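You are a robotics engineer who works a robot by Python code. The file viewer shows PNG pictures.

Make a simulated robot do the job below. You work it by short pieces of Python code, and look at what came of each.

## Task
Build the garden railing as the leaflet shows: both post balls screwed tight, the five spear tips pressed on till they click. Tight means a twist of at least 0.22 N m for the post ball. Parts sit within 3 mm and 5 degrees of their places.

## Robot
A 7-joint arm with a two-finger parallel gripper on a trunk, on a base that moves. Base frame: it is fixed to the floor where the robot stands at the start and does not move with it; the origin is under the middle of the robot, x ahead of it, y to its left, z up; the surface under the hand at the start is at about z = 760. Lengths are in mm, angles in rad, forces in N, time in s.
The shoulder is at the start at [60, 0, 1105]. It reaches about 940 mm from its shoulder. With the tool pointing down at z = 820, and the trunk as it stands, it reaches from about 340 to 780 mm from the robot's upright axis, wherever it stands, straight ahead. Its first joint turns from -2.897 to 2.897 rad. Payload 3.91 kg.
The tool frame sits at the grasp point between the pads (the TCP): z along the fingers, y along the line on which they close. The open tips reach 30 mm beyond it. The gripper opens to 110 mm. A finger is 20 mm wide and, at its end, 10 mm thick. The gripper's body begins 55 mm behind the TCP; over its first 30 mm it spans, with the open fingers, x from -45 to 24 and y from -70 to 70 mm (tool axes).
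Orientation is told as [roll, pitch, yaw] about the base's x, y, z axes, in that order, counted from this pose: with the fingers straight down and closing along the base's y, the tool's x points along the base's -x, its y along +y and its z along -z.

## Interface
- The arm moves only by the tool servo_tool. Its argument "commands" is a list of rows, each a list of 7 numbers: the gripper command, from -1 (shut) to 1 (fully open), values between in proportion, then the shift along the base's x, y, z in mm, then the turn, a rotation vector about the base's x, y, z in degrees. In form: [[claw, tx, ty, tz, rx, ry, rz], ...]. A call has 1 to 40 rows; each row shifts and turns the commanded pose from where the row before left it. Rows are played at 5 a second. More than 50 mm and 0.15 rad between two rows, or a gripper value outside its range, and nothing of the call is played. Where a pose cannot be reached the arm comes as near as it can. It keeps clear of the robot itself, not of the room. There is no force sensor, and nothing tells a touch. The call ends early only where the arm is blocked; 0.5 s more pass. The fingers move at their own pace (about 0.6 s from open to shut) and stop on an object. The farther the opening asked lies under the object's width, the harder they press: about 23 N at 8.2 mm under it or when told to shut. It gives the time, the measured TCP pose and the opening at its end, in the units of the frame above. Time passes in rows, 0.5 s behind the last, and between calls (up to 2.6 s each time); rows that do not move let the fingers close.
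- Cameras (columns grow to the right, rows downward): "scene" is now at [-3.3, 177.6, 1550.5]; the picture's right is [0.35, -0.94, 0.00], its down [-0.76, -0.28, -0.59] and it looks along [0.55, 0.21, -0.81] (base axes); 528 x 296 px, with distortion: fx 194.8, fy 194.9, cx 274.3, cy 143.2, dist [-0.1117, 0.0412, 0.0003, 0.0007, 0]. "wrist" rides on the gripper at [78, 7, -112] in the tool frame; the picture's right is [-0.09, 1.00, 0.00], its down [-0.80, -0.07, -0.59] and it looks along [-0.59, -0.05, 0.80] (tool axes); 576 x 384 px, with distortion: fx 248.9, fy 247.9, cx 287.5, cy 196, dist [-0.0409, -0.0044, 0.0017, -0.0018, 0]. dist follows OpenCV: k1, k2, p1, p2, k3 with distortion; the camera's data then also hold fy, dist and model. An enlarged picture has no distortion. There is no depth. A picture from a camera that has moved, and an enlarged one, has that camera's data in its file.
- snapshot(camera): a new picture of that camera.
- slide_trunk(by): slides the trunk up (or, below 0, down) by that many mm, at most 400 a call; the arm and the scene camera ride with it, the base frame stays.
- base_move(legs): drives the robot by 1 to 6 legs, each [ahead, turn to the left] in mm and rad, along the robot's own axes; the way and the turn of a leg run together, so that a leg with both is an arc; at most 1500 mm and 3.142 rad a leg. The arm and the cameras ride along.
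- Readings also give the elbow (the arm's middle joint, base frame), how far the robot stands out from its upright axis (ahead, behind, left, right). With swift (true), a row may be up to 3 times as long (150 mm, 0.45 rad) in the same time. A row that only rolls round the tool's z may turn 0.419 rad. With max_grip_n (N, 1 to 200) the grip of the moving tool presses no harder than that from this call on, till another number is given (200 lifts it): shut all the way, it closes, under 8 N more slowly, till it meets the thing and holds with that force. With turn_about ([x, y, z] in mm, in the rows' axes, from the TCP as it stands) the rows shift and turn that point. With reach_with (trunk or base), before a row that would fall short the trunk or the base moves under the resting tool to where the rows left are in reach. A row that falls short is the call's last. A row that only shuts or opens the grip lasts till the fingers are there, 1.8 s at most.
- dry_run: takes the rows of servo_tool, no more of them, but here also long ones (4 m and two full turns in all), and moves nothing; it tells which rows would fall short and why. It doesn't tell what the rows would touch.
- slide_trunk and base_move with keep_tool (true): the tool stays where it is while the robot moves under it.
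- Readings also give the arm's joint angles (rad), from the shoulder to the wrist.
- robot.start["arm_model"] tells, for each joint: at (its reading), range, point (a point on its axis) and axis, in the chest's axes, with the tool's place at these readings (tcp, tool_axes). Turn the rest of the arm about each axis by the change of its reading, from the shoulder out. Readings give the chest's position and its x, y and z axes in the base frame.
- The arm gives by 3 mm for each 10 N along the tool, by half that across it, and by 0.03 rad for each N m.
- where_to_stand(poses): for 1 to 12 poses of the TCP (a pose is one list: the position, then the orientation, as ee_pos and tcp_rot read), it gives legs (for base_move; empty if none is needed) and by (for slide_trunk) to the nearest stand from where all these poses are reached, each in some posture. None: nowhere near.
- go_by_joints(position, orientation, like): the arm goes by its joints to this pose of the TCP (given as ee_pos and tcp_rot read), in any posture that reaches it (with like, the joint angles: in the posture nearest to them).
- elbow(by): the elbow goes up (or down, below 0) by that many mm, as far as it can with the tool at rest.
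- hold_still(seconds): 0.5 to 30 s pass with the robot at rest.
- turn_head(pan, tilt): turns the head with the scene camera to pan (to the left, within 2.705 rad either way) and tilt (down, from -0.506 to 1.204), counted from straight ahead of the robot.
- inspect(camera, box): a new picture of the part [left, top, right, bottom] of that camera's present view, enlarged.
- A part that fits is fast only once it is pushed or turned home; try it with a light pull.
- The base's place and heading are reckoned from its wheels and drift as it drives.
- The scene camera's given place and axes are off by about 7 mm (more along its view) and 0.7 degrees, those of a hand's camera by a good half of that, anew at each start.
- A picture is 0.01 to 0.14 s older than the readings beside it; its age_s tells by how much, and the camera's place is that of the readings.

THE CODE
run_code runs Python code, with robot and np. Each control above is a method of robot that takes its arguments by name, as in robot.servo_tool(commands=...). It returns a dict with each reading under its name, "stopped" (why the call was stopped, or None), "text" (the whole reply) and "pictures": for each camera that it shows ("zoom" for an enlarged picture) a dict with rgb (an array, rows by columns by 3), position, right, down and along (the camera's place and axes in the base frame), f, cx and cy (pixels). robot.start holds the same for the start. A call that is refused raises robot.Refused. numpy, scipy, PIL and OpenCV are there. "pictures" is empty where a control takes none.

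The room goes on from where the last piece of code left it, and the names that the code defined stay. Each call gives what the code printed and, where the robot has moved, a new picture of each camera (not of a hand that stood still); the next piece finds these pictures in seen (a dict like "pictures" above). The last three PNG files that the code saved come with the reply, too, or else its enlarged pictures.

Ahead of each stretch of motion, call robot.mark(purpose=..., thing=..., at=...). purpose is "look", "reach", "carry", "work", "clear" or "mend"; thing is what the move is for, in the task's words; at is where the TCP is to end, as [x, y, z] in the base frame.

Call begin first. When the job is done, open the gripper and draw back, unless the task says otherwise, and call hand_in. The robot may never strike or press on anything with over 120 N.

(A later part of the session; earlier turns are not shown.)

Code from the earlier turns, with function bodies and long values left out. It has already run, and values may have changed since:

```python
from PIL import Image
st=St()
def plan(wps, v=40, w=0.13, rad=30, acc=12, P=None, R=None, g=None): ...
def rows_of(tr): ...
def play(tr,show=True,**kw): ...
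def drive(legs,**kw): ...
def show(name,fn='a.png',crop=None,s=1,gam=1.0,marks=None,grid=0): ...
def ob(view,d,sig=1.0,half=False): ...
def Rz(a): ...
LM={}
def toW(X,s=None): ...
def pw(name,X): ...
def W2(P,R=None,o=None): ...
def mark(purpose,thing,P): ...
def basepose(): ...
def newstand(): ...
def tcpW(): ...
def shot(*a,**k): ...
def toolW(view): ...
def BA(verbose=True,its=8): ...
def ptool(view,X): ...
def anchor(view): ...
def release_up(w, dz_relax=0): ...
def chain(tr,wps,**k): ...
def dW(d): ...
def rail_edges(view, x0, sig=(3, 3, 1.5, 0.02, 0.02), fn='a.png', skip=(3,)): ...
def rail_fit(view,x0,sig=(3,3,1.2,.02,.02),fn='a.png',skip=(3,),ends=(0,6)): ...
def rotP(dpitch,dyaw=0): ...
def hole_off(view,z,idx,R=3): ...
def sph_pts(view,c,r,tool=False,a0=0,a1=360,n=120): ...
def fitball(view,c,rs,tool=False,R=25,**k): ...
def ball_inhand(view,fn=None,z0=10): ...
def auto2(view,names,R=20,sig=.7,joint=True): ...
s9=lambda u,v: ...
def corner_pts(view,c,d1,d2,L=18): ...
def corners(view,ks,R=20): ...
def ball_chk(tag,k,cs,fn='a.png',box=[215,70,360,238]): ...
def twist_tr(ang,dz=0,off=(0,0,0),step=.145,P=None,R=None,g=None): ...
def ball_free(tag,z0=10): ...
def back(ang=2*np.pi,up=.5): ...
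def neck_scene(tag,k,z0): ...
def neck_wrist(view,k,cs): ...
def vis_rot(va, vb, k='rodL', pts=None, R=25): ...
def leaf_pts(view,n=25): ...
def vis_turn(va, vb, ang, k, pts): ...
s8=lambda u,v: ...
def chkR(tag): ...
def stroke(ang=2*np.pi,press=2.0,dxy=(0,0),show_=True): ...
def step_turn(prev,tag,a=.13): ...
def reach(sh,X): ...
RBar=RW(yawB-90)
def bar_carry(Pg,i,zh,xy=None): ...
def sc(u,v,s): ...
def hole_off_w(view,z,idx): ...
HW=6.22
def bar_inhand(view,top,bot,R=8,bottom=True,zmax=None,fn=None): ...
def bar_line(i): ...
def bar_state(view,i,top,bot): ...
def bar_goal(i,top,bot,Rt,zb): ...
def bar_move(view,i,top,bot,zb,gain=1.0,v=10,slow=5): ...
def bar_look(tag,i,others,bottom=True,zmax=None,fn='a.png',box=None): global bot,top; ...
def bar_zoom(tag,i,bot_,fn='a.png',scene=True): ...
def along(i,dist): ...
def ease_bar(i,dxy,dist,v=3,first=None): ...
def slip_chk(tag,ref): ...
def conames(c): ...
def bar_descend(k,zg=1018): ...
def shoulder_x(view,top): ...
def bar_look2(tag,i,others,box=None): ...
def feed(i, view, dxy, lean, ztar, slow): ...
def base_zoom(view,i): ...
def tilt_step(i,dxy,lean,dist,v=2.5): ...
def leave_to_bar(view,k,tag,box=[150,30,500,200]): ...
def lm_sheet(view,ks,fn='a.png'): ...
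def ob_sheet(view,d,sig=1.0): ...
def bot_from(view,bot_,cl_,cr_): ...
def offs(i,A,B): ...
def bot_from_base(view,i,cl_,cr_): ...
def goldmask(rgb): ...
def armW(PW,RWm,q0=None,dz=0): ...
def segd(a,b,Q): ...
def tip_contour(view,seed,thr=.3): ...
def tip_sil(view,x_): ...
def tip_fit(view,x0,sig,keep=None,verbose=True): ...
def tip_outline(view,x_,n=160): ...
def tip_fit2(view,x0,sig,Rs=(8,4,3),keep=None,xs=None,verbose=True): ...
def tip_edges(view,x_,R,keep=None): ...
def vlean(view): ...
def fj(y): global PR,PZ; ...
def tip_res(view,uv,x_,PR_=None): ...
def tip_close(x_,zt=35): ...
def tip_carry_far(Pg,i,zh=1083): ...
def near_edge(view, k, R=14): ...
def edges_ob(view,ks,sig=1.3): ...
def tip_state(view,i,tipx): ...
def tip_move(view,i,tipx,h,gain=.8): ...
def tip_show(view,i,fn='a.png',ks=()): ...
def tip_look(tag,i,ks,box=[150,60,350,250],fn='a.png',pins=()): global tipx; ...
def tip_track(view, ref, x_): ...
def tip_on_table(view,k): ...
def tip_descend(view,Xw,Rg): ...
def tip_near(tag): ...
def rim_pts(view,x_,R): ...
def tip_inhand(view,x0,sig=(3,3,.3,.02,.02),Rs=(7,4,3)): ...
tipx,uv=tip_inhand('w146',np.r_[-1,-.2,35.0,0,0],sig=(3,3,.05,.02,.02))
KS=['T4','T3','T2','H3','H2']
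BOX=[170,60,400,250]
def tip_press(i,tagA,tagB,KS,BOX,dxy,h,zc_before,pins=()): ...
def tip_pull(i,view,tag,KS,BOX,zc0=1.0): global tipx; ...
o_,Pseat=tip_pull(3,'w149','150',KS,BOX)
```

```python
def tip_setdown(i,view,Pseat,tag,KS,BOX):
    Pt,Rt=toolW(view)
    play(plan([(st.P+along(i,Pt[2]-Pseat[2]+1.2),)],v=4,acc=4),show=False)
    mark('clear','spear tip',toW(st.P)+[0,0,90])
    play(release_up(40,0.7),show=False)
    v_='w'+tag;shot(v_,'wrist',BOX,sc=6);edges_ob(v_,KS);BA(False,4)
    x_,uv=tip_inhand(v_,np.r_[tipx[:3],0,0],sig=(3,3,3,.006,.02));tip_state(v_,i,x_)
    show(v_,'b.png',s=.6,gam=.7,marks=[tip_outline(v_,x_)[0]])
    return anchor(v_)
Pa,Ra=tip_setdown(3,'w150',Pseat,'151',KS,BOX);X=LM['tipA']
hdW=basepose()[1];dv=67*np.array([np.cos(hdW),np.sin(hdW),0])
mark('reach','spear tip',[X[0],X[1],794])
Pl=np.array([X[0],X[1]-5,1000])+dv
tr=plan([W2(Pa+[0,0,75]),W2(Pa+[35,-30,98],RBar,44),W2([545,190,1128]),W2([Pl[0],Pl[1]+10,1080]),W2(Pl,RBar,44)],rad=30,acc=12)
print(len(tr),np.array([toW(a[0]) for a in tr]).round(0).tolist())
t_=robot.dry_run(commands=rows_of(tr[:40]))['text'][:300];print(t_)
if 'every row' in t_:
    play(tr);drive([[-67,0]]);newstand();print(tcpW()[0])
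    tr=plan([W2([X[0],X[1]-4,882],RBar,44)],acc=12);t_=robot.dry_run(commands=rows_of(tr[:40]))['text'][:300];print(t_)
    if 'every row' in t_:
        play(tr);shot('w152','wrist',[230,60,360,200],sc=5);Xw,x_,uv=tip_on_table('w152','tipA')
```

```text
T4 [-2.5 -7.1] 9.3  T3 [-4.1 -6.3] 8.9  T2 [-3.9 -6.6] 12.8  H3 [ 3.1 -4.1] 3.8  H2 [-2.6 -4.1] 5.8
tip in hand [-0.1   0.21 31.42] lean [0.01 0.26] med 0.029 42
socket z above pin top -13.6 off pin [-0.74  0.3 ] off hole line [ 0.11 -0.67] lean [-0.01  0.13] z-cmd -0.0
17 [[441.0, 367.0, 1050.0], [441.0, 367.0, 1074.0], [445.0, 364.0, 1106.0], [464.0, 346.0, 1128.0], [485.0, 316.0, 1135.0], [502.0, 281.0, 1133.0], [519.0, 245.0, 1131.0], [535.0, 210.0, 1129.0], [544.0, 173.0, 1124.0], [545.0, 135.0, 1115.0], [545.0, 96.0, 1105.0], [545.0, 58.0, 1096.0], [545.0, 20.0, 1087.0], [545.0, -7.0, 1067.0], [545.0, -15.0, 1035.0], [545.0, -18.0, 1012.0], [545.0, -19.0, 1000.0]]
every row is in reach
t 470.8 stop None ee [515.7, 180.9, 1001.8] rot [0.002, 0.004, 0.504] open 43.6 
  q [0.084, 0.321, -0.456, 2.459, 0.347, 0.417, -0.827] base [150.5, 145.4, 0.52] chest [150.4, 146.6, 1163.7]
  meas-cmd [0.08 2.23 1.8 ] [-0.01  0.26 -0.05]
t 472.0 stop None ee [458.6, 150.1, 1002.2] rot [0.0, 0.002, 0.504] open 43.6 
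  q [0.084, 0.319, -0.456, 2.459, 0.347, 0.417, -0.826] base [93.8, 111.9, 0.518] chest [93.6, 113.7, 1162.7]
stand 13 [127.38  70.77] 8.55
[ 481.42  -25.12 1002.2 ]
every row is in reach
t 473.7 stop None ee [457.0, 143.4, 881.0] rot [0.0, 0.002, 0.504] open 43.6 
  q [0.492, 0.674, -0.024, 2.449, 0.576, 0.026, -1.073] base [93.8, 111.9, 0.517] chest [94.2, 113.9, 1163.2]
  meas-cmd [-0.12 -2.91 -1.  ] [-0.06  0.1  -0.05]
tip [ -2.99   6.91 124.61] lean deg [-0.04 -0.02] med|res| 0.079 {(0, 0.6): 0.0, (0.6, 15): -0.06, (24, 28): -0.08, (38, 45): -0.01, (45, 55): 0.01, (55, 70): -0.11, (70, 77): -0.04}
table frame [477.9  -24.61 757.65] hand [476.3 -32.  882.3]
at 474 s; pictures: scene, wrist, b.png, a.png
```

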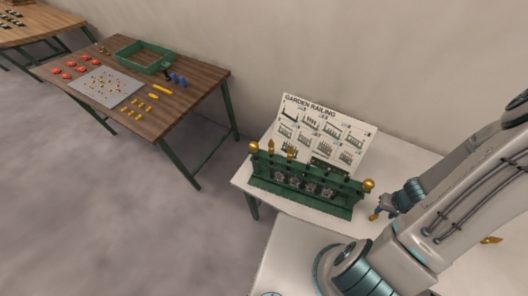

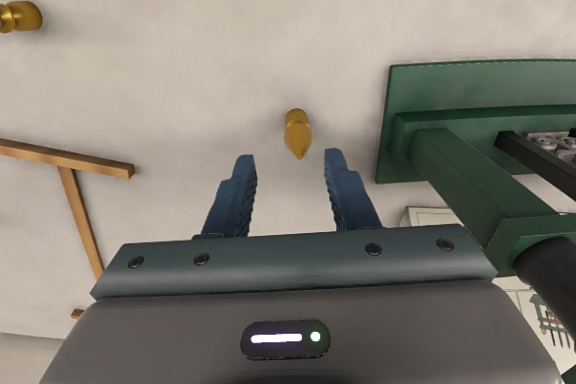

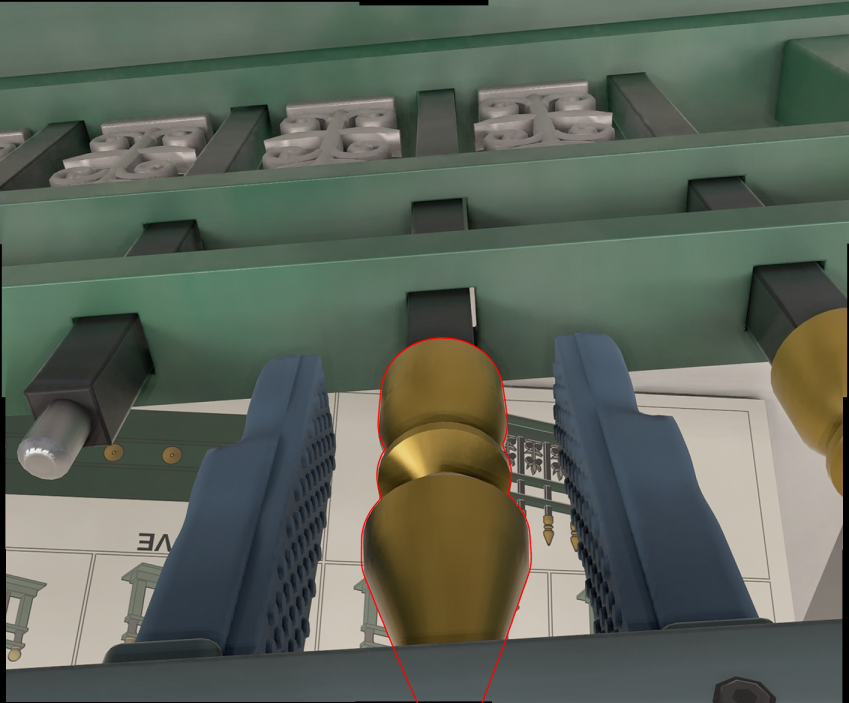

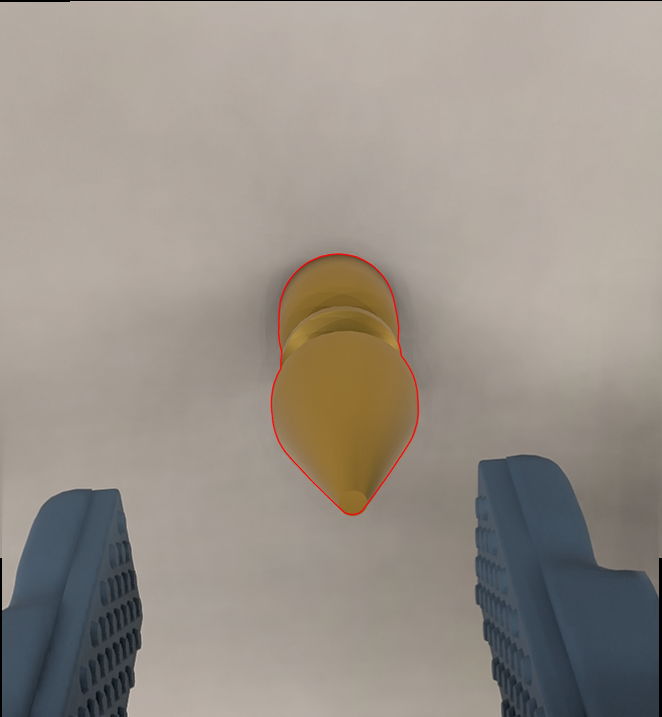

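```python
anchor('w152');Pg=Xw+[0,0,35.5]
tr=plan([W2(Pg+[0,0,58],RBar),W2(Pg+[0,0,7],RBar,36)],v=14,acc=6,rad=10);tr=chain(tr,[W2(Pg,RBar,36)],v=3.5,acc=3.5)
t_=robot.dry_run(commands=rows_of(tr))['text'];print(t_)
if 'every row' in t_:
    play(tr);print('elbow',toW(st.r['elbow']));x_=tip_near('153')
    x_,uv=tip_fit2('w153',np.r_[x_[:2]+[.5,0],36.0,vlean('w153')],np.array([5,5,2,.003,.003]),Rs=(8,6))
    show('w153','a.png',s=.8,gam=.8,marks=[tip_outline('w153',x_)[0]])
```

```text
every row is in reach
t 476.2 stop None ee [457.4, 152.9, 793.9] rot [-0.001, -0.003, 0.505] open 35.9 
  q [0.609, 0.967, 0.122, 2.353, 0.522, -0.204, -1.038] base [93.8, 111.9, 0.517] chest [94.3, 113.9, 1163.2]
  meas-cmd [2.26 3.59 0.75] [ 0.03 -0.18  0.  ]
elbow [ 485.66  -63.53 1346.8 ]
tip [ 0.94 -1.28 36.95] lean deg [-0.07 -0.06] med|res| 0.061 {(0, 0.6): 0.01, (0.6, 15): 0.06, (24, 28): -0.02, (38, 45): -0.01, (45, 55): -0.02, (55, 70): -0.03}
tip [ 2.05 -1.16 34.42] lean deg [-0.11 -0.11] med|res| 0.085 {(0, 0.6): 0.03, (0.6, 15): -0.07, (24, 28): -0.07, (38, 45): -0.01, (45, 55): 0.1, (55, 70): -0.07}
at 476 s; pictures: scene, wrist, a.png
```

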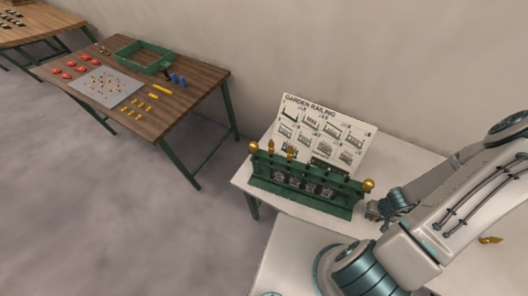

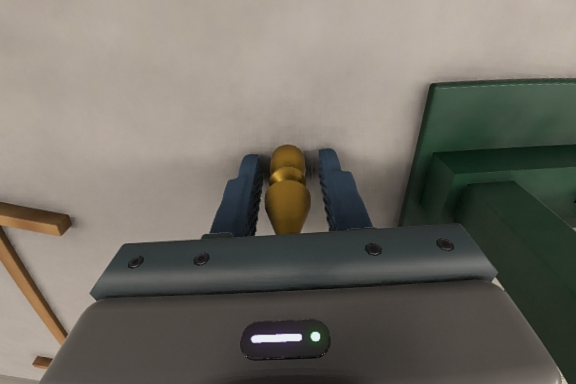

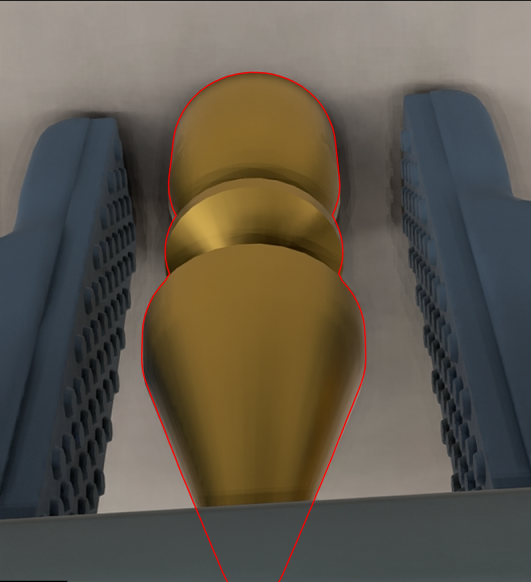

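```python
x_=np.r_[1.6,-1.2,35.3,0,0]
r=tip_close(x_,35.3)
shot('w154','wrist',[235,130,345,250],sc=6)
tipx,uv=tip_inhand('w154',np.r_[0,0,35.2,vlean('w154')],sig=(3,3,1,.006,.02))
Pg=toW(st.P);Q=LM['pin2']
mark('carry','spear tip',[Q[0],Q[1],1040])
tr=plan([W2(Pg+[0,0,50]),W2([Pg[0],Pg[1]-4,930])],v=22,acc=8)[:-2]
tr=chain(tr,[W2([Pg[0],Pg[1]-2,1075]),W2([478,40,1108]),W2([Q[0]+10,Q[1]-50,1108]),W2([Q[0],Q[1],1094])],rad=30,acc=14)
tr=chain(tr,[W2([Q[0],Q[1],1085])],v=3,acc=3)
print(len(tr),np.array([toW(a[0]) for a in tr]).round(0).tolist())
t_=robot.dry_run(commands=rows_of(tr[:40]))['text'][:300];print(t_)
if 'every row' in t_ and 20<st.r['opening']<24.5:
    play(tr);KS=['T3','T2','T1','H2','H1']
    shot('w155','wrist',[160,60,440,250],sc=6);edges_ob('w155',KS);BA(False,4)
    tipx,uv=tip_inhand('w155',tipx,sig=(3,3,.05,.02,.02));tip_state('w155',2,tipx)
    LM['pin1']=np.r_[LM['T1'][:2]+[0,-.7],LM['pin2'][2]]
    tip_show('w155',2,'c.png',['pin1','pin2']);lm_sheet('w155',['pin2','pin1'])
```

```text
t 478.0 stop None ee [456.0, 152.1, 792.6] rot [-0.001, -0.003, 0.505] open 21.8 
  q [0.616, 0.969, 0.124, 2.354, 0.517, -0.208, -1.038] base [93.8, 111.9, 0.517] chest [94.4, 113.9, 1163.2]
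  meas-cmd [ 1.45  4.22 -0.55] [ 0.03 -0.18  0.  ]
tip in hand [ 0.69  0.2  32.82] lean [-0.09 -0.12] med 0.047 46
25 [[477.0, -26.0, 800.0], [477.0, -26.0, 814.0], [477.0, -26.0, 833.0], [477.0, -26.0, 852.0], [477.0, -27.0, 871.0], [477.0, -28.0, 890.0], [477.0, -29.0, 909.0], [477.0, -29.0, 923.0], [477.0, -29.0, 950.0], [477.0, -28.0, 988.0], [477.0, -28.0, 1026.0], [477.0, -24.0, 1062.0], [477.0, -2.0, 1087.0], [477.0, 32.0, 1102.0], [476.0, 69.0, 1108.0], [472.0, 108.0, 1108.0], [469.0, 146.0, 1108.0], [466.0, 184.0, 1108.0], [463.0, 222.0, 1108.0], [458.0, 260.0, 1104.0], [453.0, 285.0, 1098.0], [451.0, 298.0, 1094.0], [451.0, 298.0, 1091.0], [451.0, 298.0, 1088.0], [451.0, 298.0, 1085.0]]
every row is in reach
t 483.4 stop None ee [315.2, 444.4, 1086.1] rot [-0.001, -0.003, 0.505] open 21.8 
  q [-0.628, 0.141, -0.093, 2.302, 0.017, 0.698, 0.538] base [93.8, 111.9, 0.517] chest [94.3, 113.9, 1163.3]
  meas-cmd [1.67 3.74 1.1 ] [ 0.03 -0.18  0.  ]
  T3 [-5.6  5.3] 7.1  T2 [-6.3  4.8] 10.6  T1 [-5.2  3.7] 9.4  H2 [-2.6  2.9] 5.5  H1 [-2.3  1.8] 4.1
tip in hand [ 0.49  0.14 32.81] lean [-0.05 -0.04] med 0.022 47
socket z above pin top 30.4 off pin [1.18 2.2 ] off hole line [1.65 1.55] lean [ 0.28 -0.22] z-cmd -1.0
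pin2 [749 495]
pin1 [199 538]
at 483 s; pictures: scene, wrist, c.png, a.png
```

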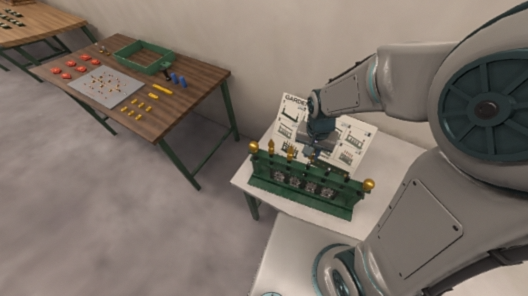

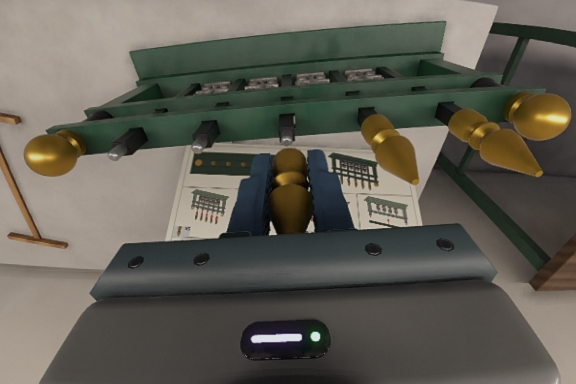

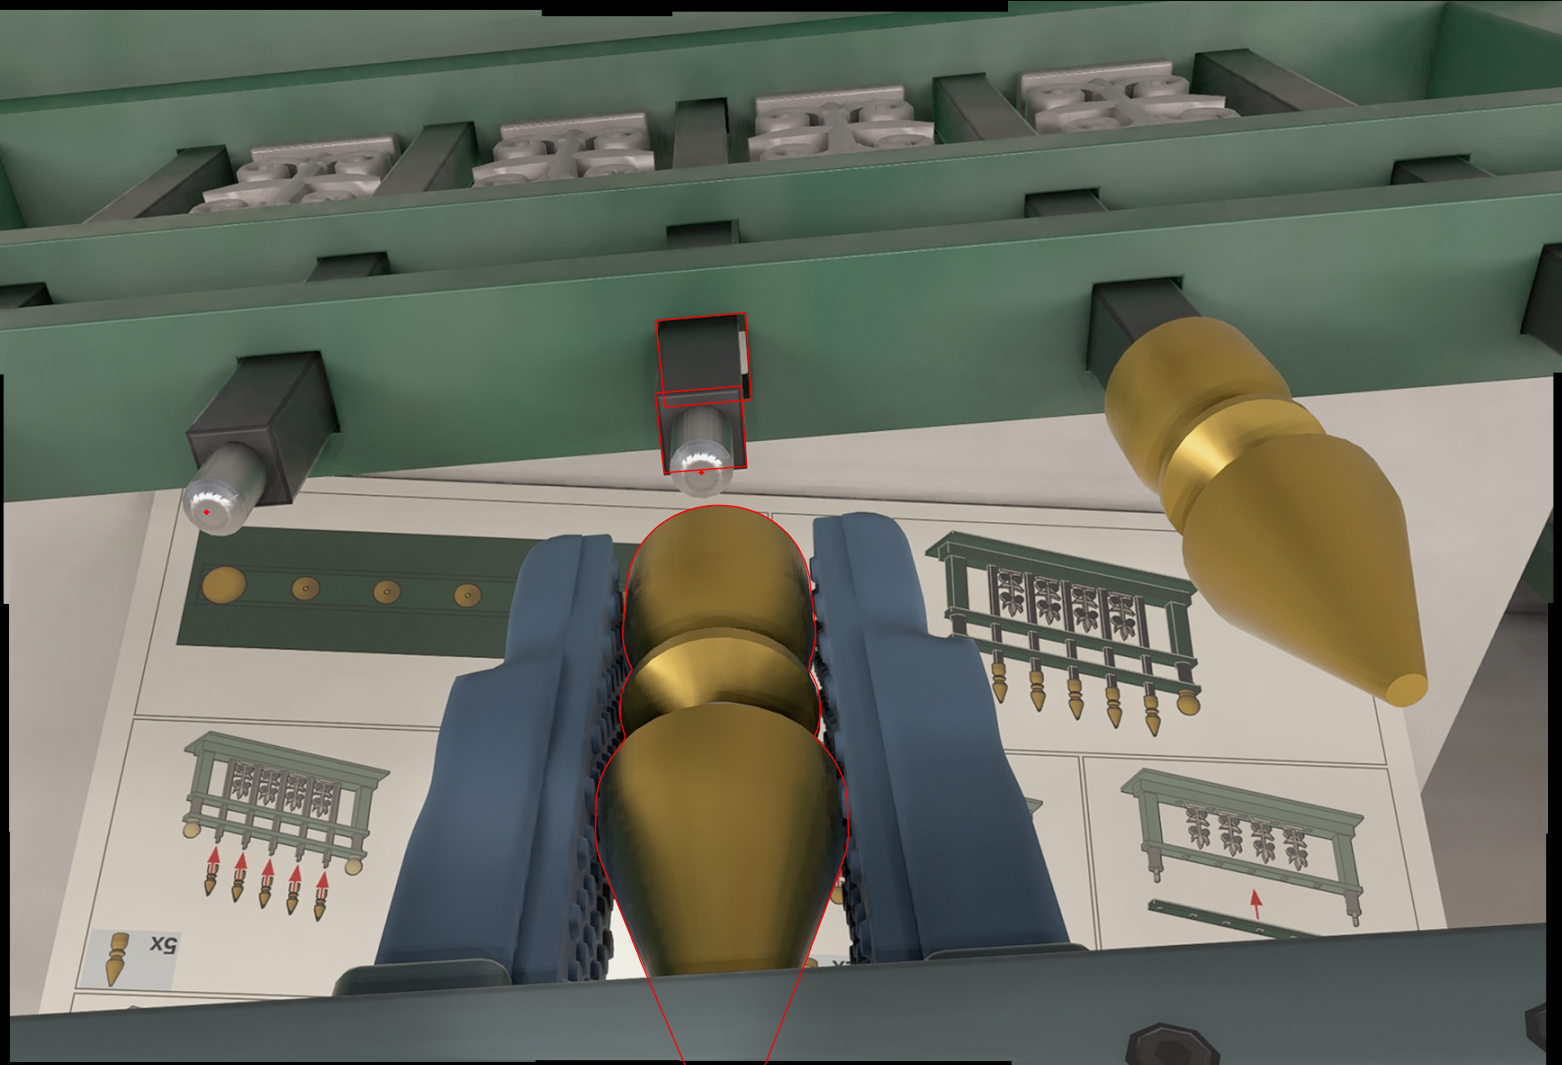

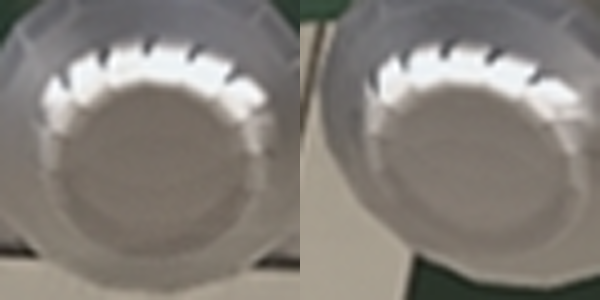

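```python
ob_sheet('w155',{'pin2':(154,170),'pin1':(172,170)},1.0)
ob('w104r',{},1) 
BA(False,4);print({k:(LM[k]-np.r_[LM['T'+k[-1]][:2],0]).round(2) for k in LM if k.startswith('pin')})
def side_check(view,j,fn=None):
    Pt,Rt=toolW(view);a_=Rt.T@-bar_line(j)[1];x0=np.r_[Rt.T@(LM['pin%d'%j]-[0,0,14.9]-Pt),a_[:2]/-a_[2]]
    xs,_=tip_fit(view,x0,np.array([3,3,3,.01,.01]),verbose=False);x4,uv=tip_fit2(view,x0,np.array([3,3,3,.01,.01]),Rs=(4,3),xs=xs);print('tip on bar',j,end=': ');tip_state(view,j,x4)
    if fn: show(view,fn,s=.6,gam=.7,marks=[tip_outline(view,x4)[0]])
side_check('w155',3)
tipx,uv=tip_inhand('w155',np.r_[0,.1,33.8,0,0],sig=(3,3,.05,.02,.02))
play(tip_move('w155',2,tipx,4))
o_=tip_look('156',2,KS,box=BOX,pins=['pin1'])
```

```text
{'pin4': array([   0.69,   -0.69, 1020.79]), 'pin3': array([   0.44,   -0.65, 1020.81]), 'pin2': array([   0.27,   -0.32, 1020.82]), 'pin1': array([   0.28,   -0.22, 1020.8 ])}
tip [ 2.11 67.82 77.74] lean deg [-0.47  0.16] med|res| 0.04 {(0, 0.6): 0.02, (0.6, 15): -0.07, (24, 28): -0.06, (38, 45): 0.02, (45, 55): 0.05, (55, 70): -0.02, (70, 77): -0.0}
tip on bar 3: socket z above pin top -14.7 off pin [-0.51 -0.03] off hole line [ 0.37 -0.97] lean [0.64 0.04] z-cmd -1.1
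tip in hand [ 0.11  0.11 33.8 ] lean [-1.06 -0.11] med 0.026 45
socket z above pin top 29.3 off pin [1.22 2.17] off hole line [1.93 1.56] lean [ 1.25 -0.15] z-cmd -1.1
t 484.8 stop None ee [314.6, 443.0, 1059.1] rot [-0.004, -0.021, 0.505] open 21.8 
  q [-0.632, 0.19, -0.089, 2.342, 0.005, 0.595, 0.553] base [93.8, 111.9, 0.517] chest [94.4, 114.3, 1163.3]
  meas-cmd [ 2.04  4.35 -0.61] [ 0.13 -0.19 -0.  ]
  T3 [8.  1.4] 8.0  T2 [3.8 2.6] 12.3  T1 [0.5 3.3] 10.6  H2 [0.7 0.1] 6.7  H1 [-0.2 -0.2] 4.3
tip in hand [ 0.13  0.1  33.8 ] lean [-1.26 -0.16] med 0.033 45
socket z above pin top 3.8 off pin [0.87 1.15] off hole line [1.58 0.55] lean [ 0.31 -0.1 ] z-cmd -1.3
at 485 s; pictures: scene, wrist, a.png
```

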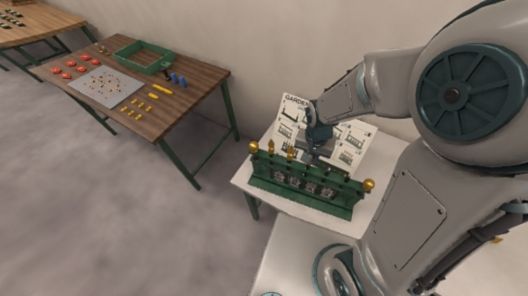

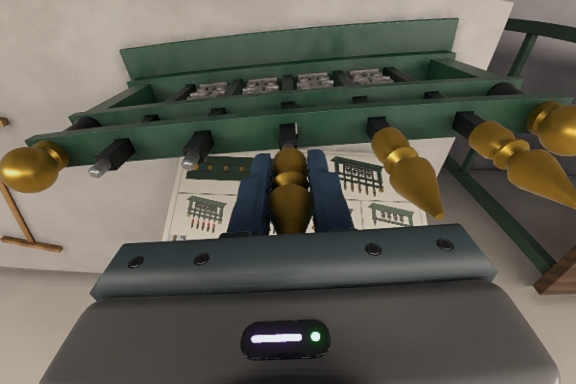

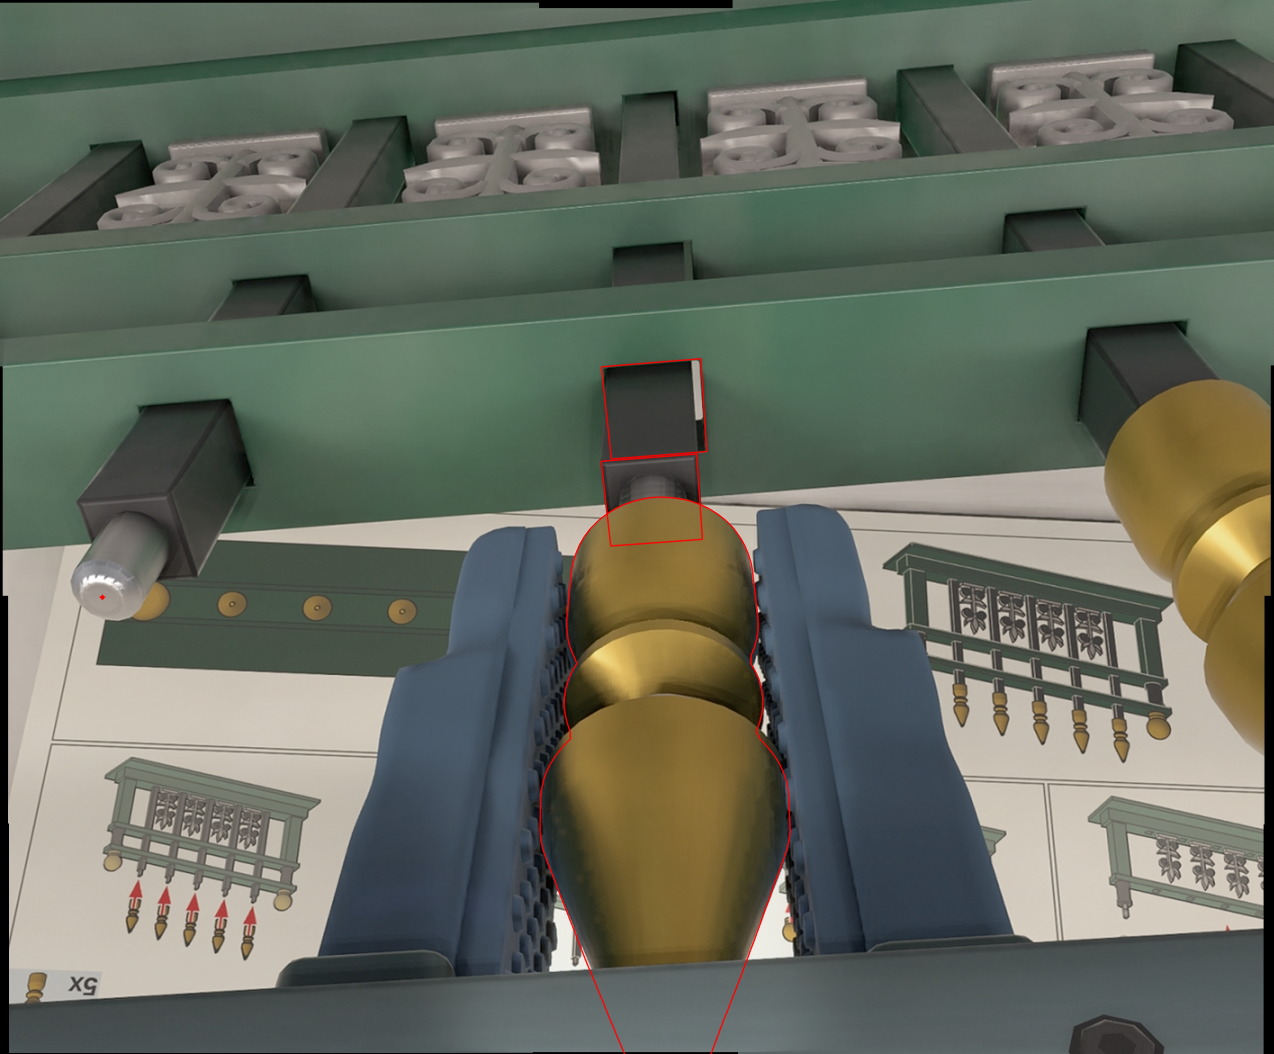

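```python
ok=tip_press(2,'157','158',KS,BOX,(-0.9,-0.7),3.8,-0.8,['pin1'])
if ok:
    tip_show('w158',2,'c.png',['pin1'])
    o_,Pseat=tip_pull(2,'w158','159',KS,BOX,zc0=-0.8)
```

```text
t 486.5 stop None ee [312.1, 442.7, 1049.8] rot [-0.004, -0.021, 0.505] open 21.8 
  q [-0.63, 0.208, -0.087, 2.353, 0.007, 0.565, 0.553] base [93.8, 111.9, 0.517] chest [94.2, 114.0, 1163.3]
  meas-cmd [ 0.06  5.04 -0.11] [ 0.13 -0.19 -0.  ]
  T3 [ 13.3 -11.7] 7.7  T2 [ 10.2 -10. ] 12.2  T1 [ 9.1 -9.3] 10.8  H2 [ 5.9 -6.5] 6.3  H1 [ 5.6 -6.4] 4.5
tip in hand [ 0.08  0.12 33.8 ] lean [-1.19 -0.16] med 0.024 45
socket z above pin top -5.2 off pin [0.22 0.62] off hole line [0.92 0.01] lean [ 0.24 -0.21] z-cmd -0.5
t 488.2 stop None ee [313.3, 443.1, 1038.8] rot [0.0, -0.027, 0.507] open 21.7 
  q [-0.628, 0.239, -0.084, 2.358, 0.01, 0.524, 0.548] base [93.8, 111.9, 0.517] chest [92.5, 113.1, 1162.3]
  meas-cmd [1.27 5.74 7.59] [ 0.5  -0.38  0.12]
  T3 [-13.5   3.4] 9.2  T2 [-13.9   4.2] 11.1  T1 [-12.9   4.1] 10.2  H2 [-8.   1.7] 6.6  H1 [-7.7  1.3] 5.1
tip in hand [ 0.66 -0.18 33.8 ] lean [-1.31  0.1 ] med 0.025 41
socket z above pin top -16.1 off pin [0.03 1.25] off hole line [0.72 0.65] lean [ 0.11 -0.07] z-cmd 7.3
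tip in hand [ 1.22 -0.14 32.36] lean [0.   0.14] med 0.021 47
socket z above pin top -14.7 off pin [-0.56  1.21] off hole line [0.13 0.62] lean [-1.2  -0.21] z-cmd 7.3
t 489.4 stop None ee [312.8, 441.7, 1049.2] rot [-0.003, -0.019, 0.504] open 22.0 
  q [-0.628, 0.213, -0.086, 2.351, 0.007, 0.564, 0.553] base [93.8, 111.9, 0.517] chest [94.8, 114.3, 1163.0]
  meas-cmd [ 0.89  4.32 -1.09] [ 0.13 -0.06 -0.06]
  T3 [-1.4 -2.5] 8.4  T2 [-0.9 -2.9] 10.8  T1 [-0.1 -4. ] 10.1  H2 [-1.2 -0.3] 6.6  H1 [-0.8 -1.5] 4.7
tip in hand [ 0.99 -0.14 32.36] lean [-1.3   0.28] med 0.029 44
socket z above pin top -5.7 off pin [-0.79  0.85] off hole line [-0.1   0.26] lean [0.31 0.34] z-cmd -2.8
at 489 s; pictures: scene, wrist, b.png, c.png, a.png
```

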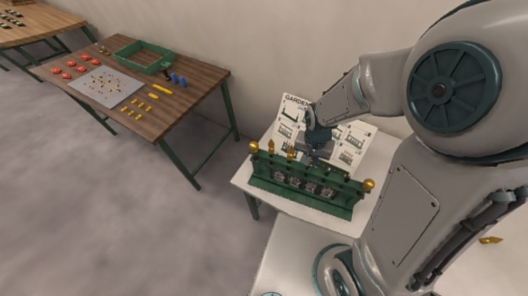

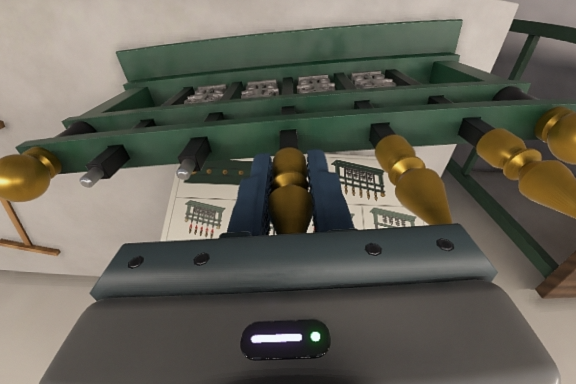

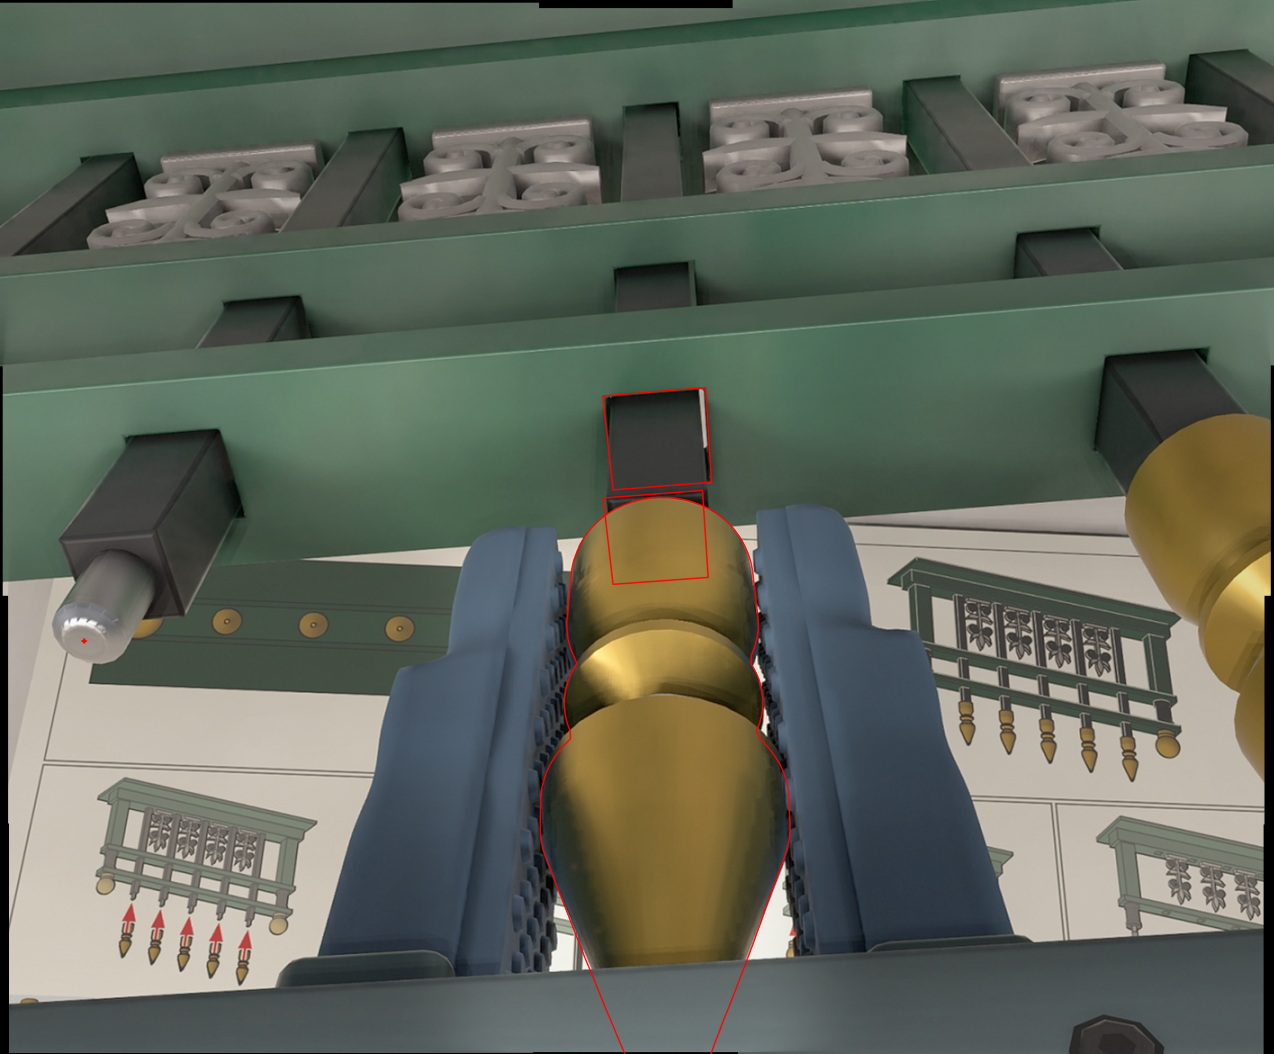

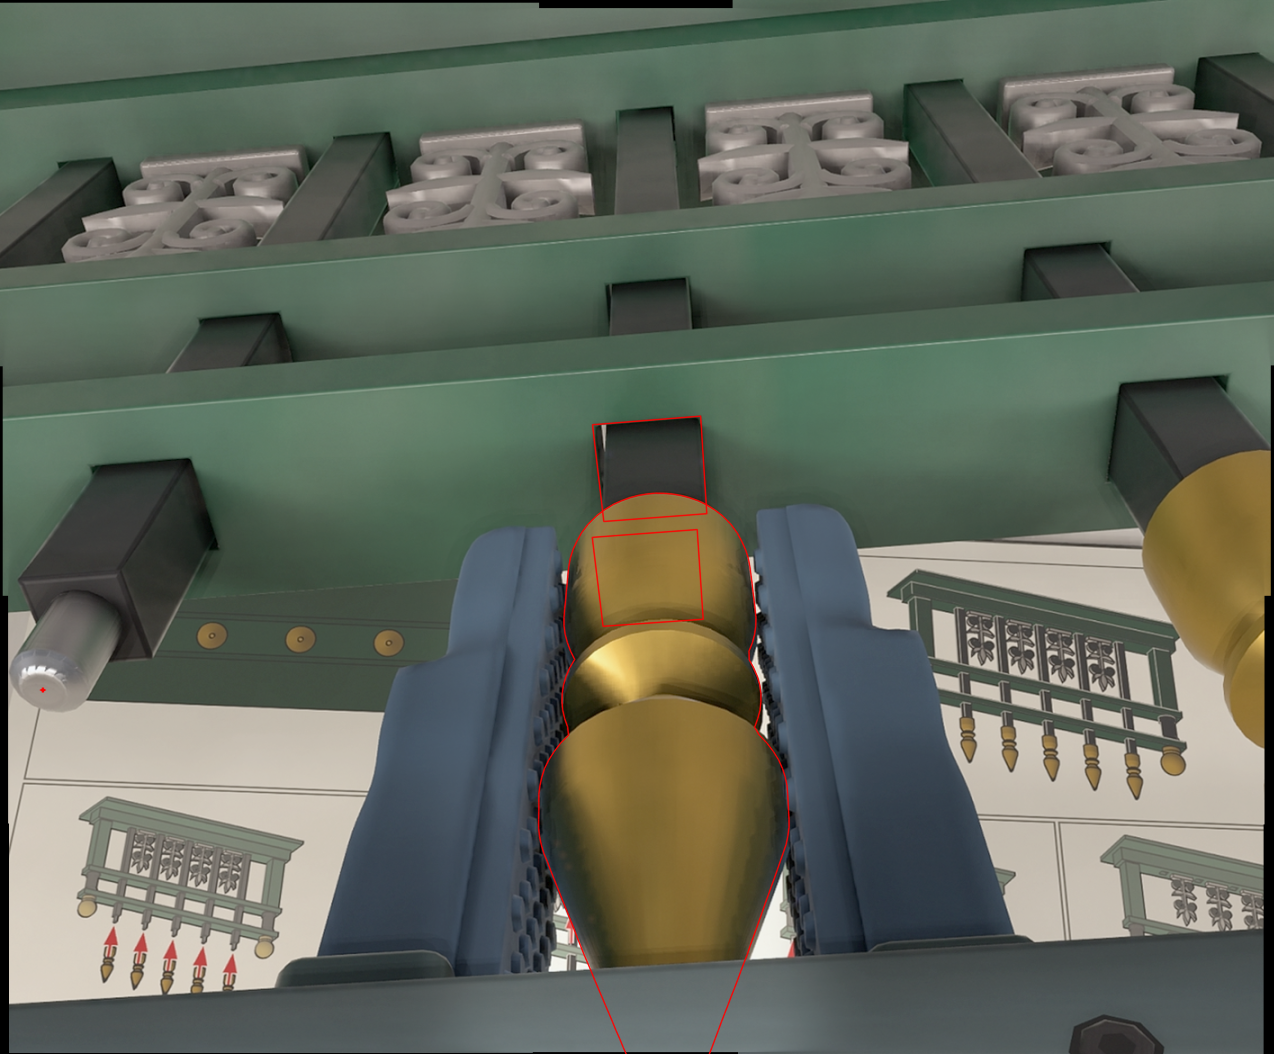

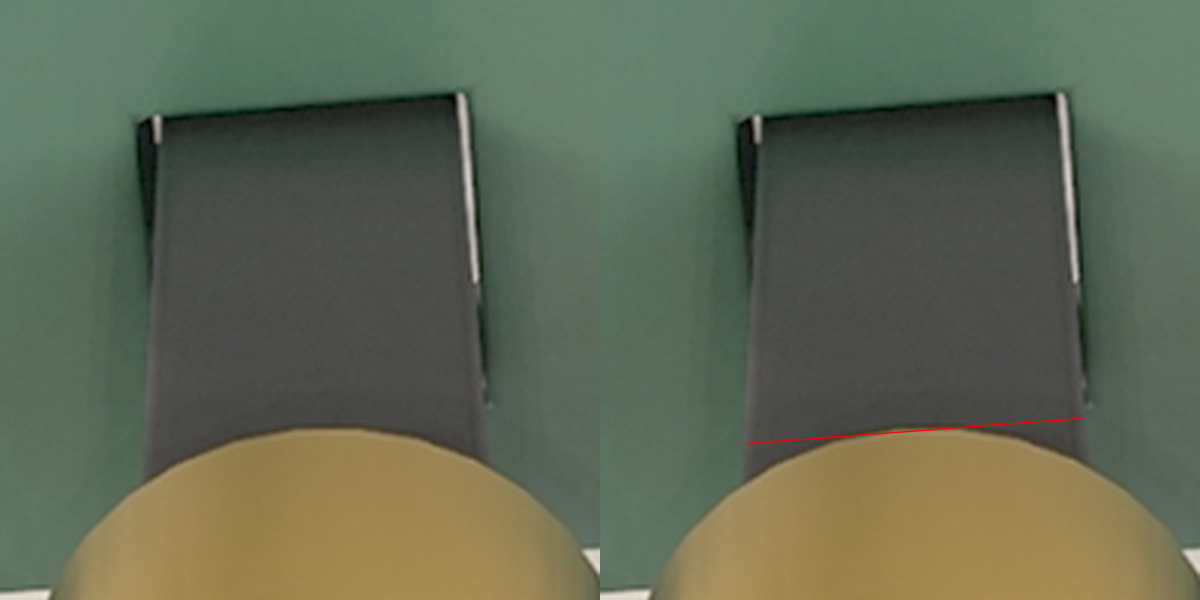

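```python
Pa,Ra=tip_setdown(2,'w159',Pseat,'160',KS,BOX);X=LM['tipE']
mark('reach','spear tip',[X[0],X[1],794])
tr=plan([W2(Pa+[0,0,75]),W2(Pa+[20,-40,98],RBar,44),W2([510,20,1115]),W2([X[0]-12,X[1]+50,935]),W2([X[0],X[1],900]),W2([X[0],X[1],882],RBar,44)],rad=30,acc=12)
print(len(tr),np.array([toW(a[0]) for a in tr]).round(0).tolist())
t_=robot.dry_run(commands=rows_of(tr[:40]))['text'][:300];print(t_)
if 'every row' in t_:
    play(tr);shot('w161','wrist',[220,50,370,210],sc=5);show('w161','a.png',marks=[pw('w161',X)]);Xw,x_,uv=tip_on_table('w161','tipE')
```

```text
T3 [-0.3  6. ] 8.4  T2 [1.8 5.5] 11.5  T1 [6.5 4.1] 9.8  H2 [1.8 3.8] 6.3  H1 [3.3 2.8] 5.0
tip in hand [-0.16  0.03 30.83] lean [0.01 0.21] med 0.014 41
socket z above pin top -13.7 off pin [-0.68  0.12] off hole line [ 0.01 -0.46] lean [-1.08 -0.03] z-cmd -2.9
26 [[450.0, 298.0, 1050.0], [450.0, 298.0, 1073.0], [452.0, 293.0, 1105.0], [463.0, 271.0, 1127.0], [473.0, 236.0, 1134.0], [480.0, 198.0, 1131.0], [486.0, 159.0, 1127.0], [493.0, 121.0, 1124.0], [499.0, 83.0, 1121.0], [506.0, 44.0, 1117.0], [513.0, 7.0, 1109.0], [520.0, -28.0, 1095.0], [527.0, -63.0, 1080.0], [534.0, -99.0, 1065.0], [542.0, -134.0, 1050.0], [549.0, -169.0, 1035.0], [556.0, -205.0, 1020.0], [564.0, -240.0, 1006.0], [571.0, -275.0, 991.0], [578.0, -310.0, 976.0], [585.0, -346.0, 961.0], [593.0, -381.0, 946.0], [600.0, -415.0, 929.0], [606.0, -442.0, 909.0], [610.0, -457.0, 893.0], [610.0, -457.0, 882.0]]
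every row is in reach
t 496.8 stop None ee [733.0, -205.3, 884.3] rot [-0.001, 0.003, 0.505] open 43.9 
  q [0.88, 1.271, -0.412, 0.923, 0.459, 1.025, -1.248] base [93.8, 111.9, 0.517] chest [94.9, 114.0, 1162.7]
  meas-cmd [-1.25  2.03  2.3 ] [-0.13  0.12  0.06]
tip [ -0.84  -0.85 126.26] lean deg [0.04 0.  ] med|res| 0.059 {(0, 0.6): 0.02, (0.6, 15): -0.08, (24, 28): -0.1, (38, 45): -0.02, (45, 55): -0.03, (55, 70): -0.03, (70, 77): -0.05}
table frame [ 609.16 -457.55  757.99] hand [ 608.8 -456.9  884.3]
at 497 s; pictures: scene, wrist, b.png, a.png
```

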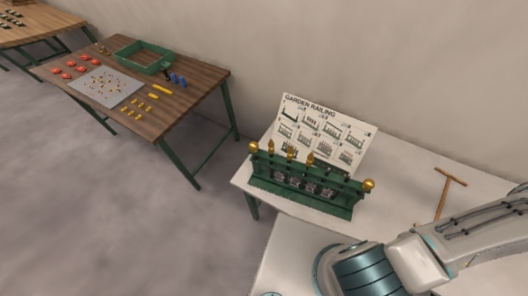

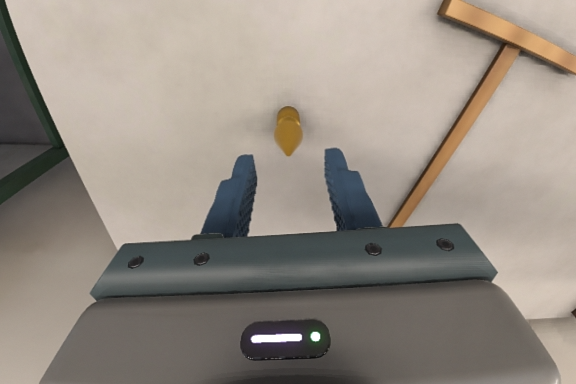

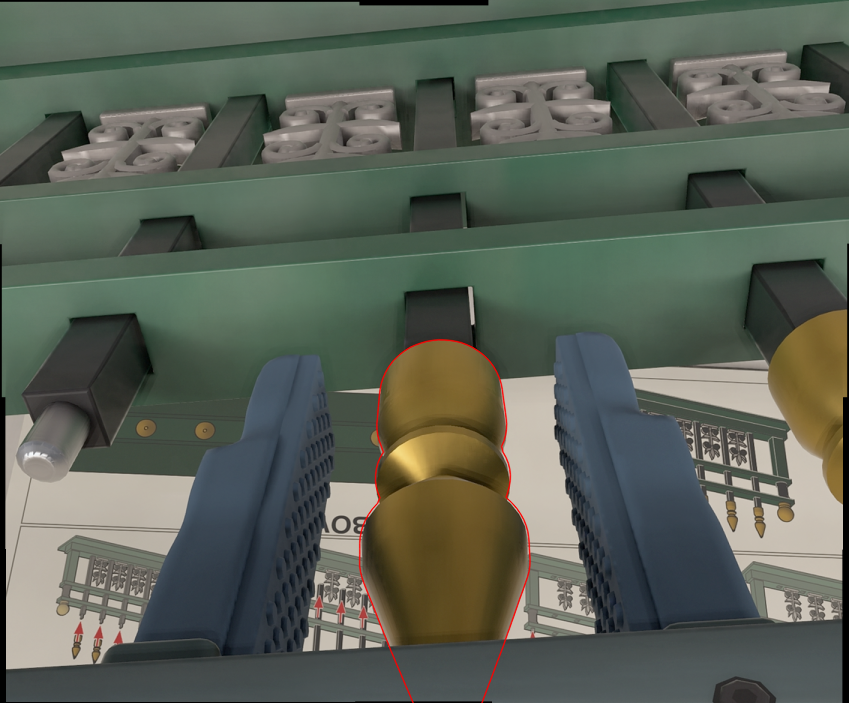

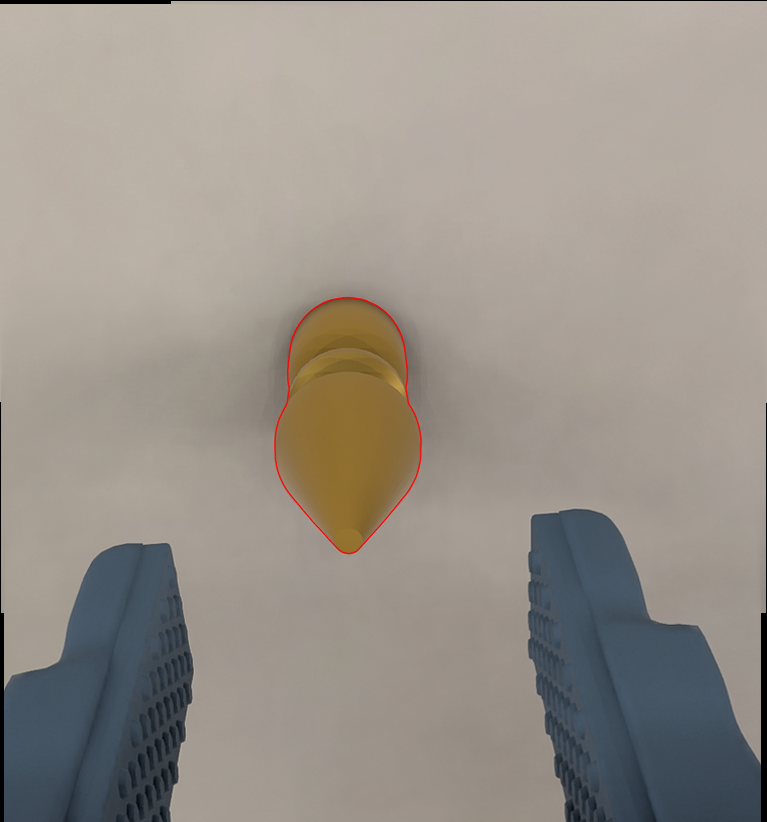

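```python
def tip_go_down(view,Xw,tag):
    anchor(view);Pg=Xw+[0,0,35.5]
    tr=plan([W2(Pg+[0,0,58],RBar),W2(Pg+[0,0,7],RBar,36)],v=18,acc=6,rad=10);tr=chain(tr,[W2(Pg,RBar,36)],v=3.5,acc=3.5)
    t_=robot.dry_run(commands=rows_of(tr))['text'];print(t_)
    if 'every row' not in t_: return None
    play(tr);xa=tip_near(tag);v_='w'+tag
    xb,uv=tip_fit2(v_,np.r_[xa[:2]+[.5,0],36.0,vlean(v_)],np.array([5,5,2,.003,.003]),Rs=(8,6))
    x_=.35*xa+.65*xb;show(v_,'a.png',s=.8,gam=.8,marks=[tip_outline(v_,x_)[0]]);return x_
x_=tip_go_down('w161',Xw,'162');print(x_)
```

```text
every row is in reach
t 499.2 stop None ee [734.7, -206.2, 792.8] rot [-0.003, -0.002, 0.507] open 35.9 
  q [0.899, 1.468, -0.421, 0.78, 0.517, 0.965, -1.244] base [93.8, 111.9, 0.517] chest [94.3, 114.3, 1163.6]
  meas-cmd [ 1.21  1.77 -0.69] [-0.09 -0.18  0.17]
tip [ 0.64  0.73 34.02] lean deg [-0.08 -0.19] med|res| 0.047 {(0, 0.6): 0.02, (0.6, 15): -0.02, (24, 28): -0.11, (38, 45): 0.02, (45, 55): -0.03, (55, 70): 0.01}
tip [ 0.2   0.75 35.18] lean deg [-0.02 -0.46] med|res| 0.125 {(0, 0.6): 0.03, (0.6, 15): 0.06, (24, 28): -0.01, (38, 45): 0.04, (45, 55): -0.13, (55, 70): 0.06}
[ 0.36  0.74 34.78 -0.   -0.01]
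at 499 s; pictures: scene, wrist, a.png
```

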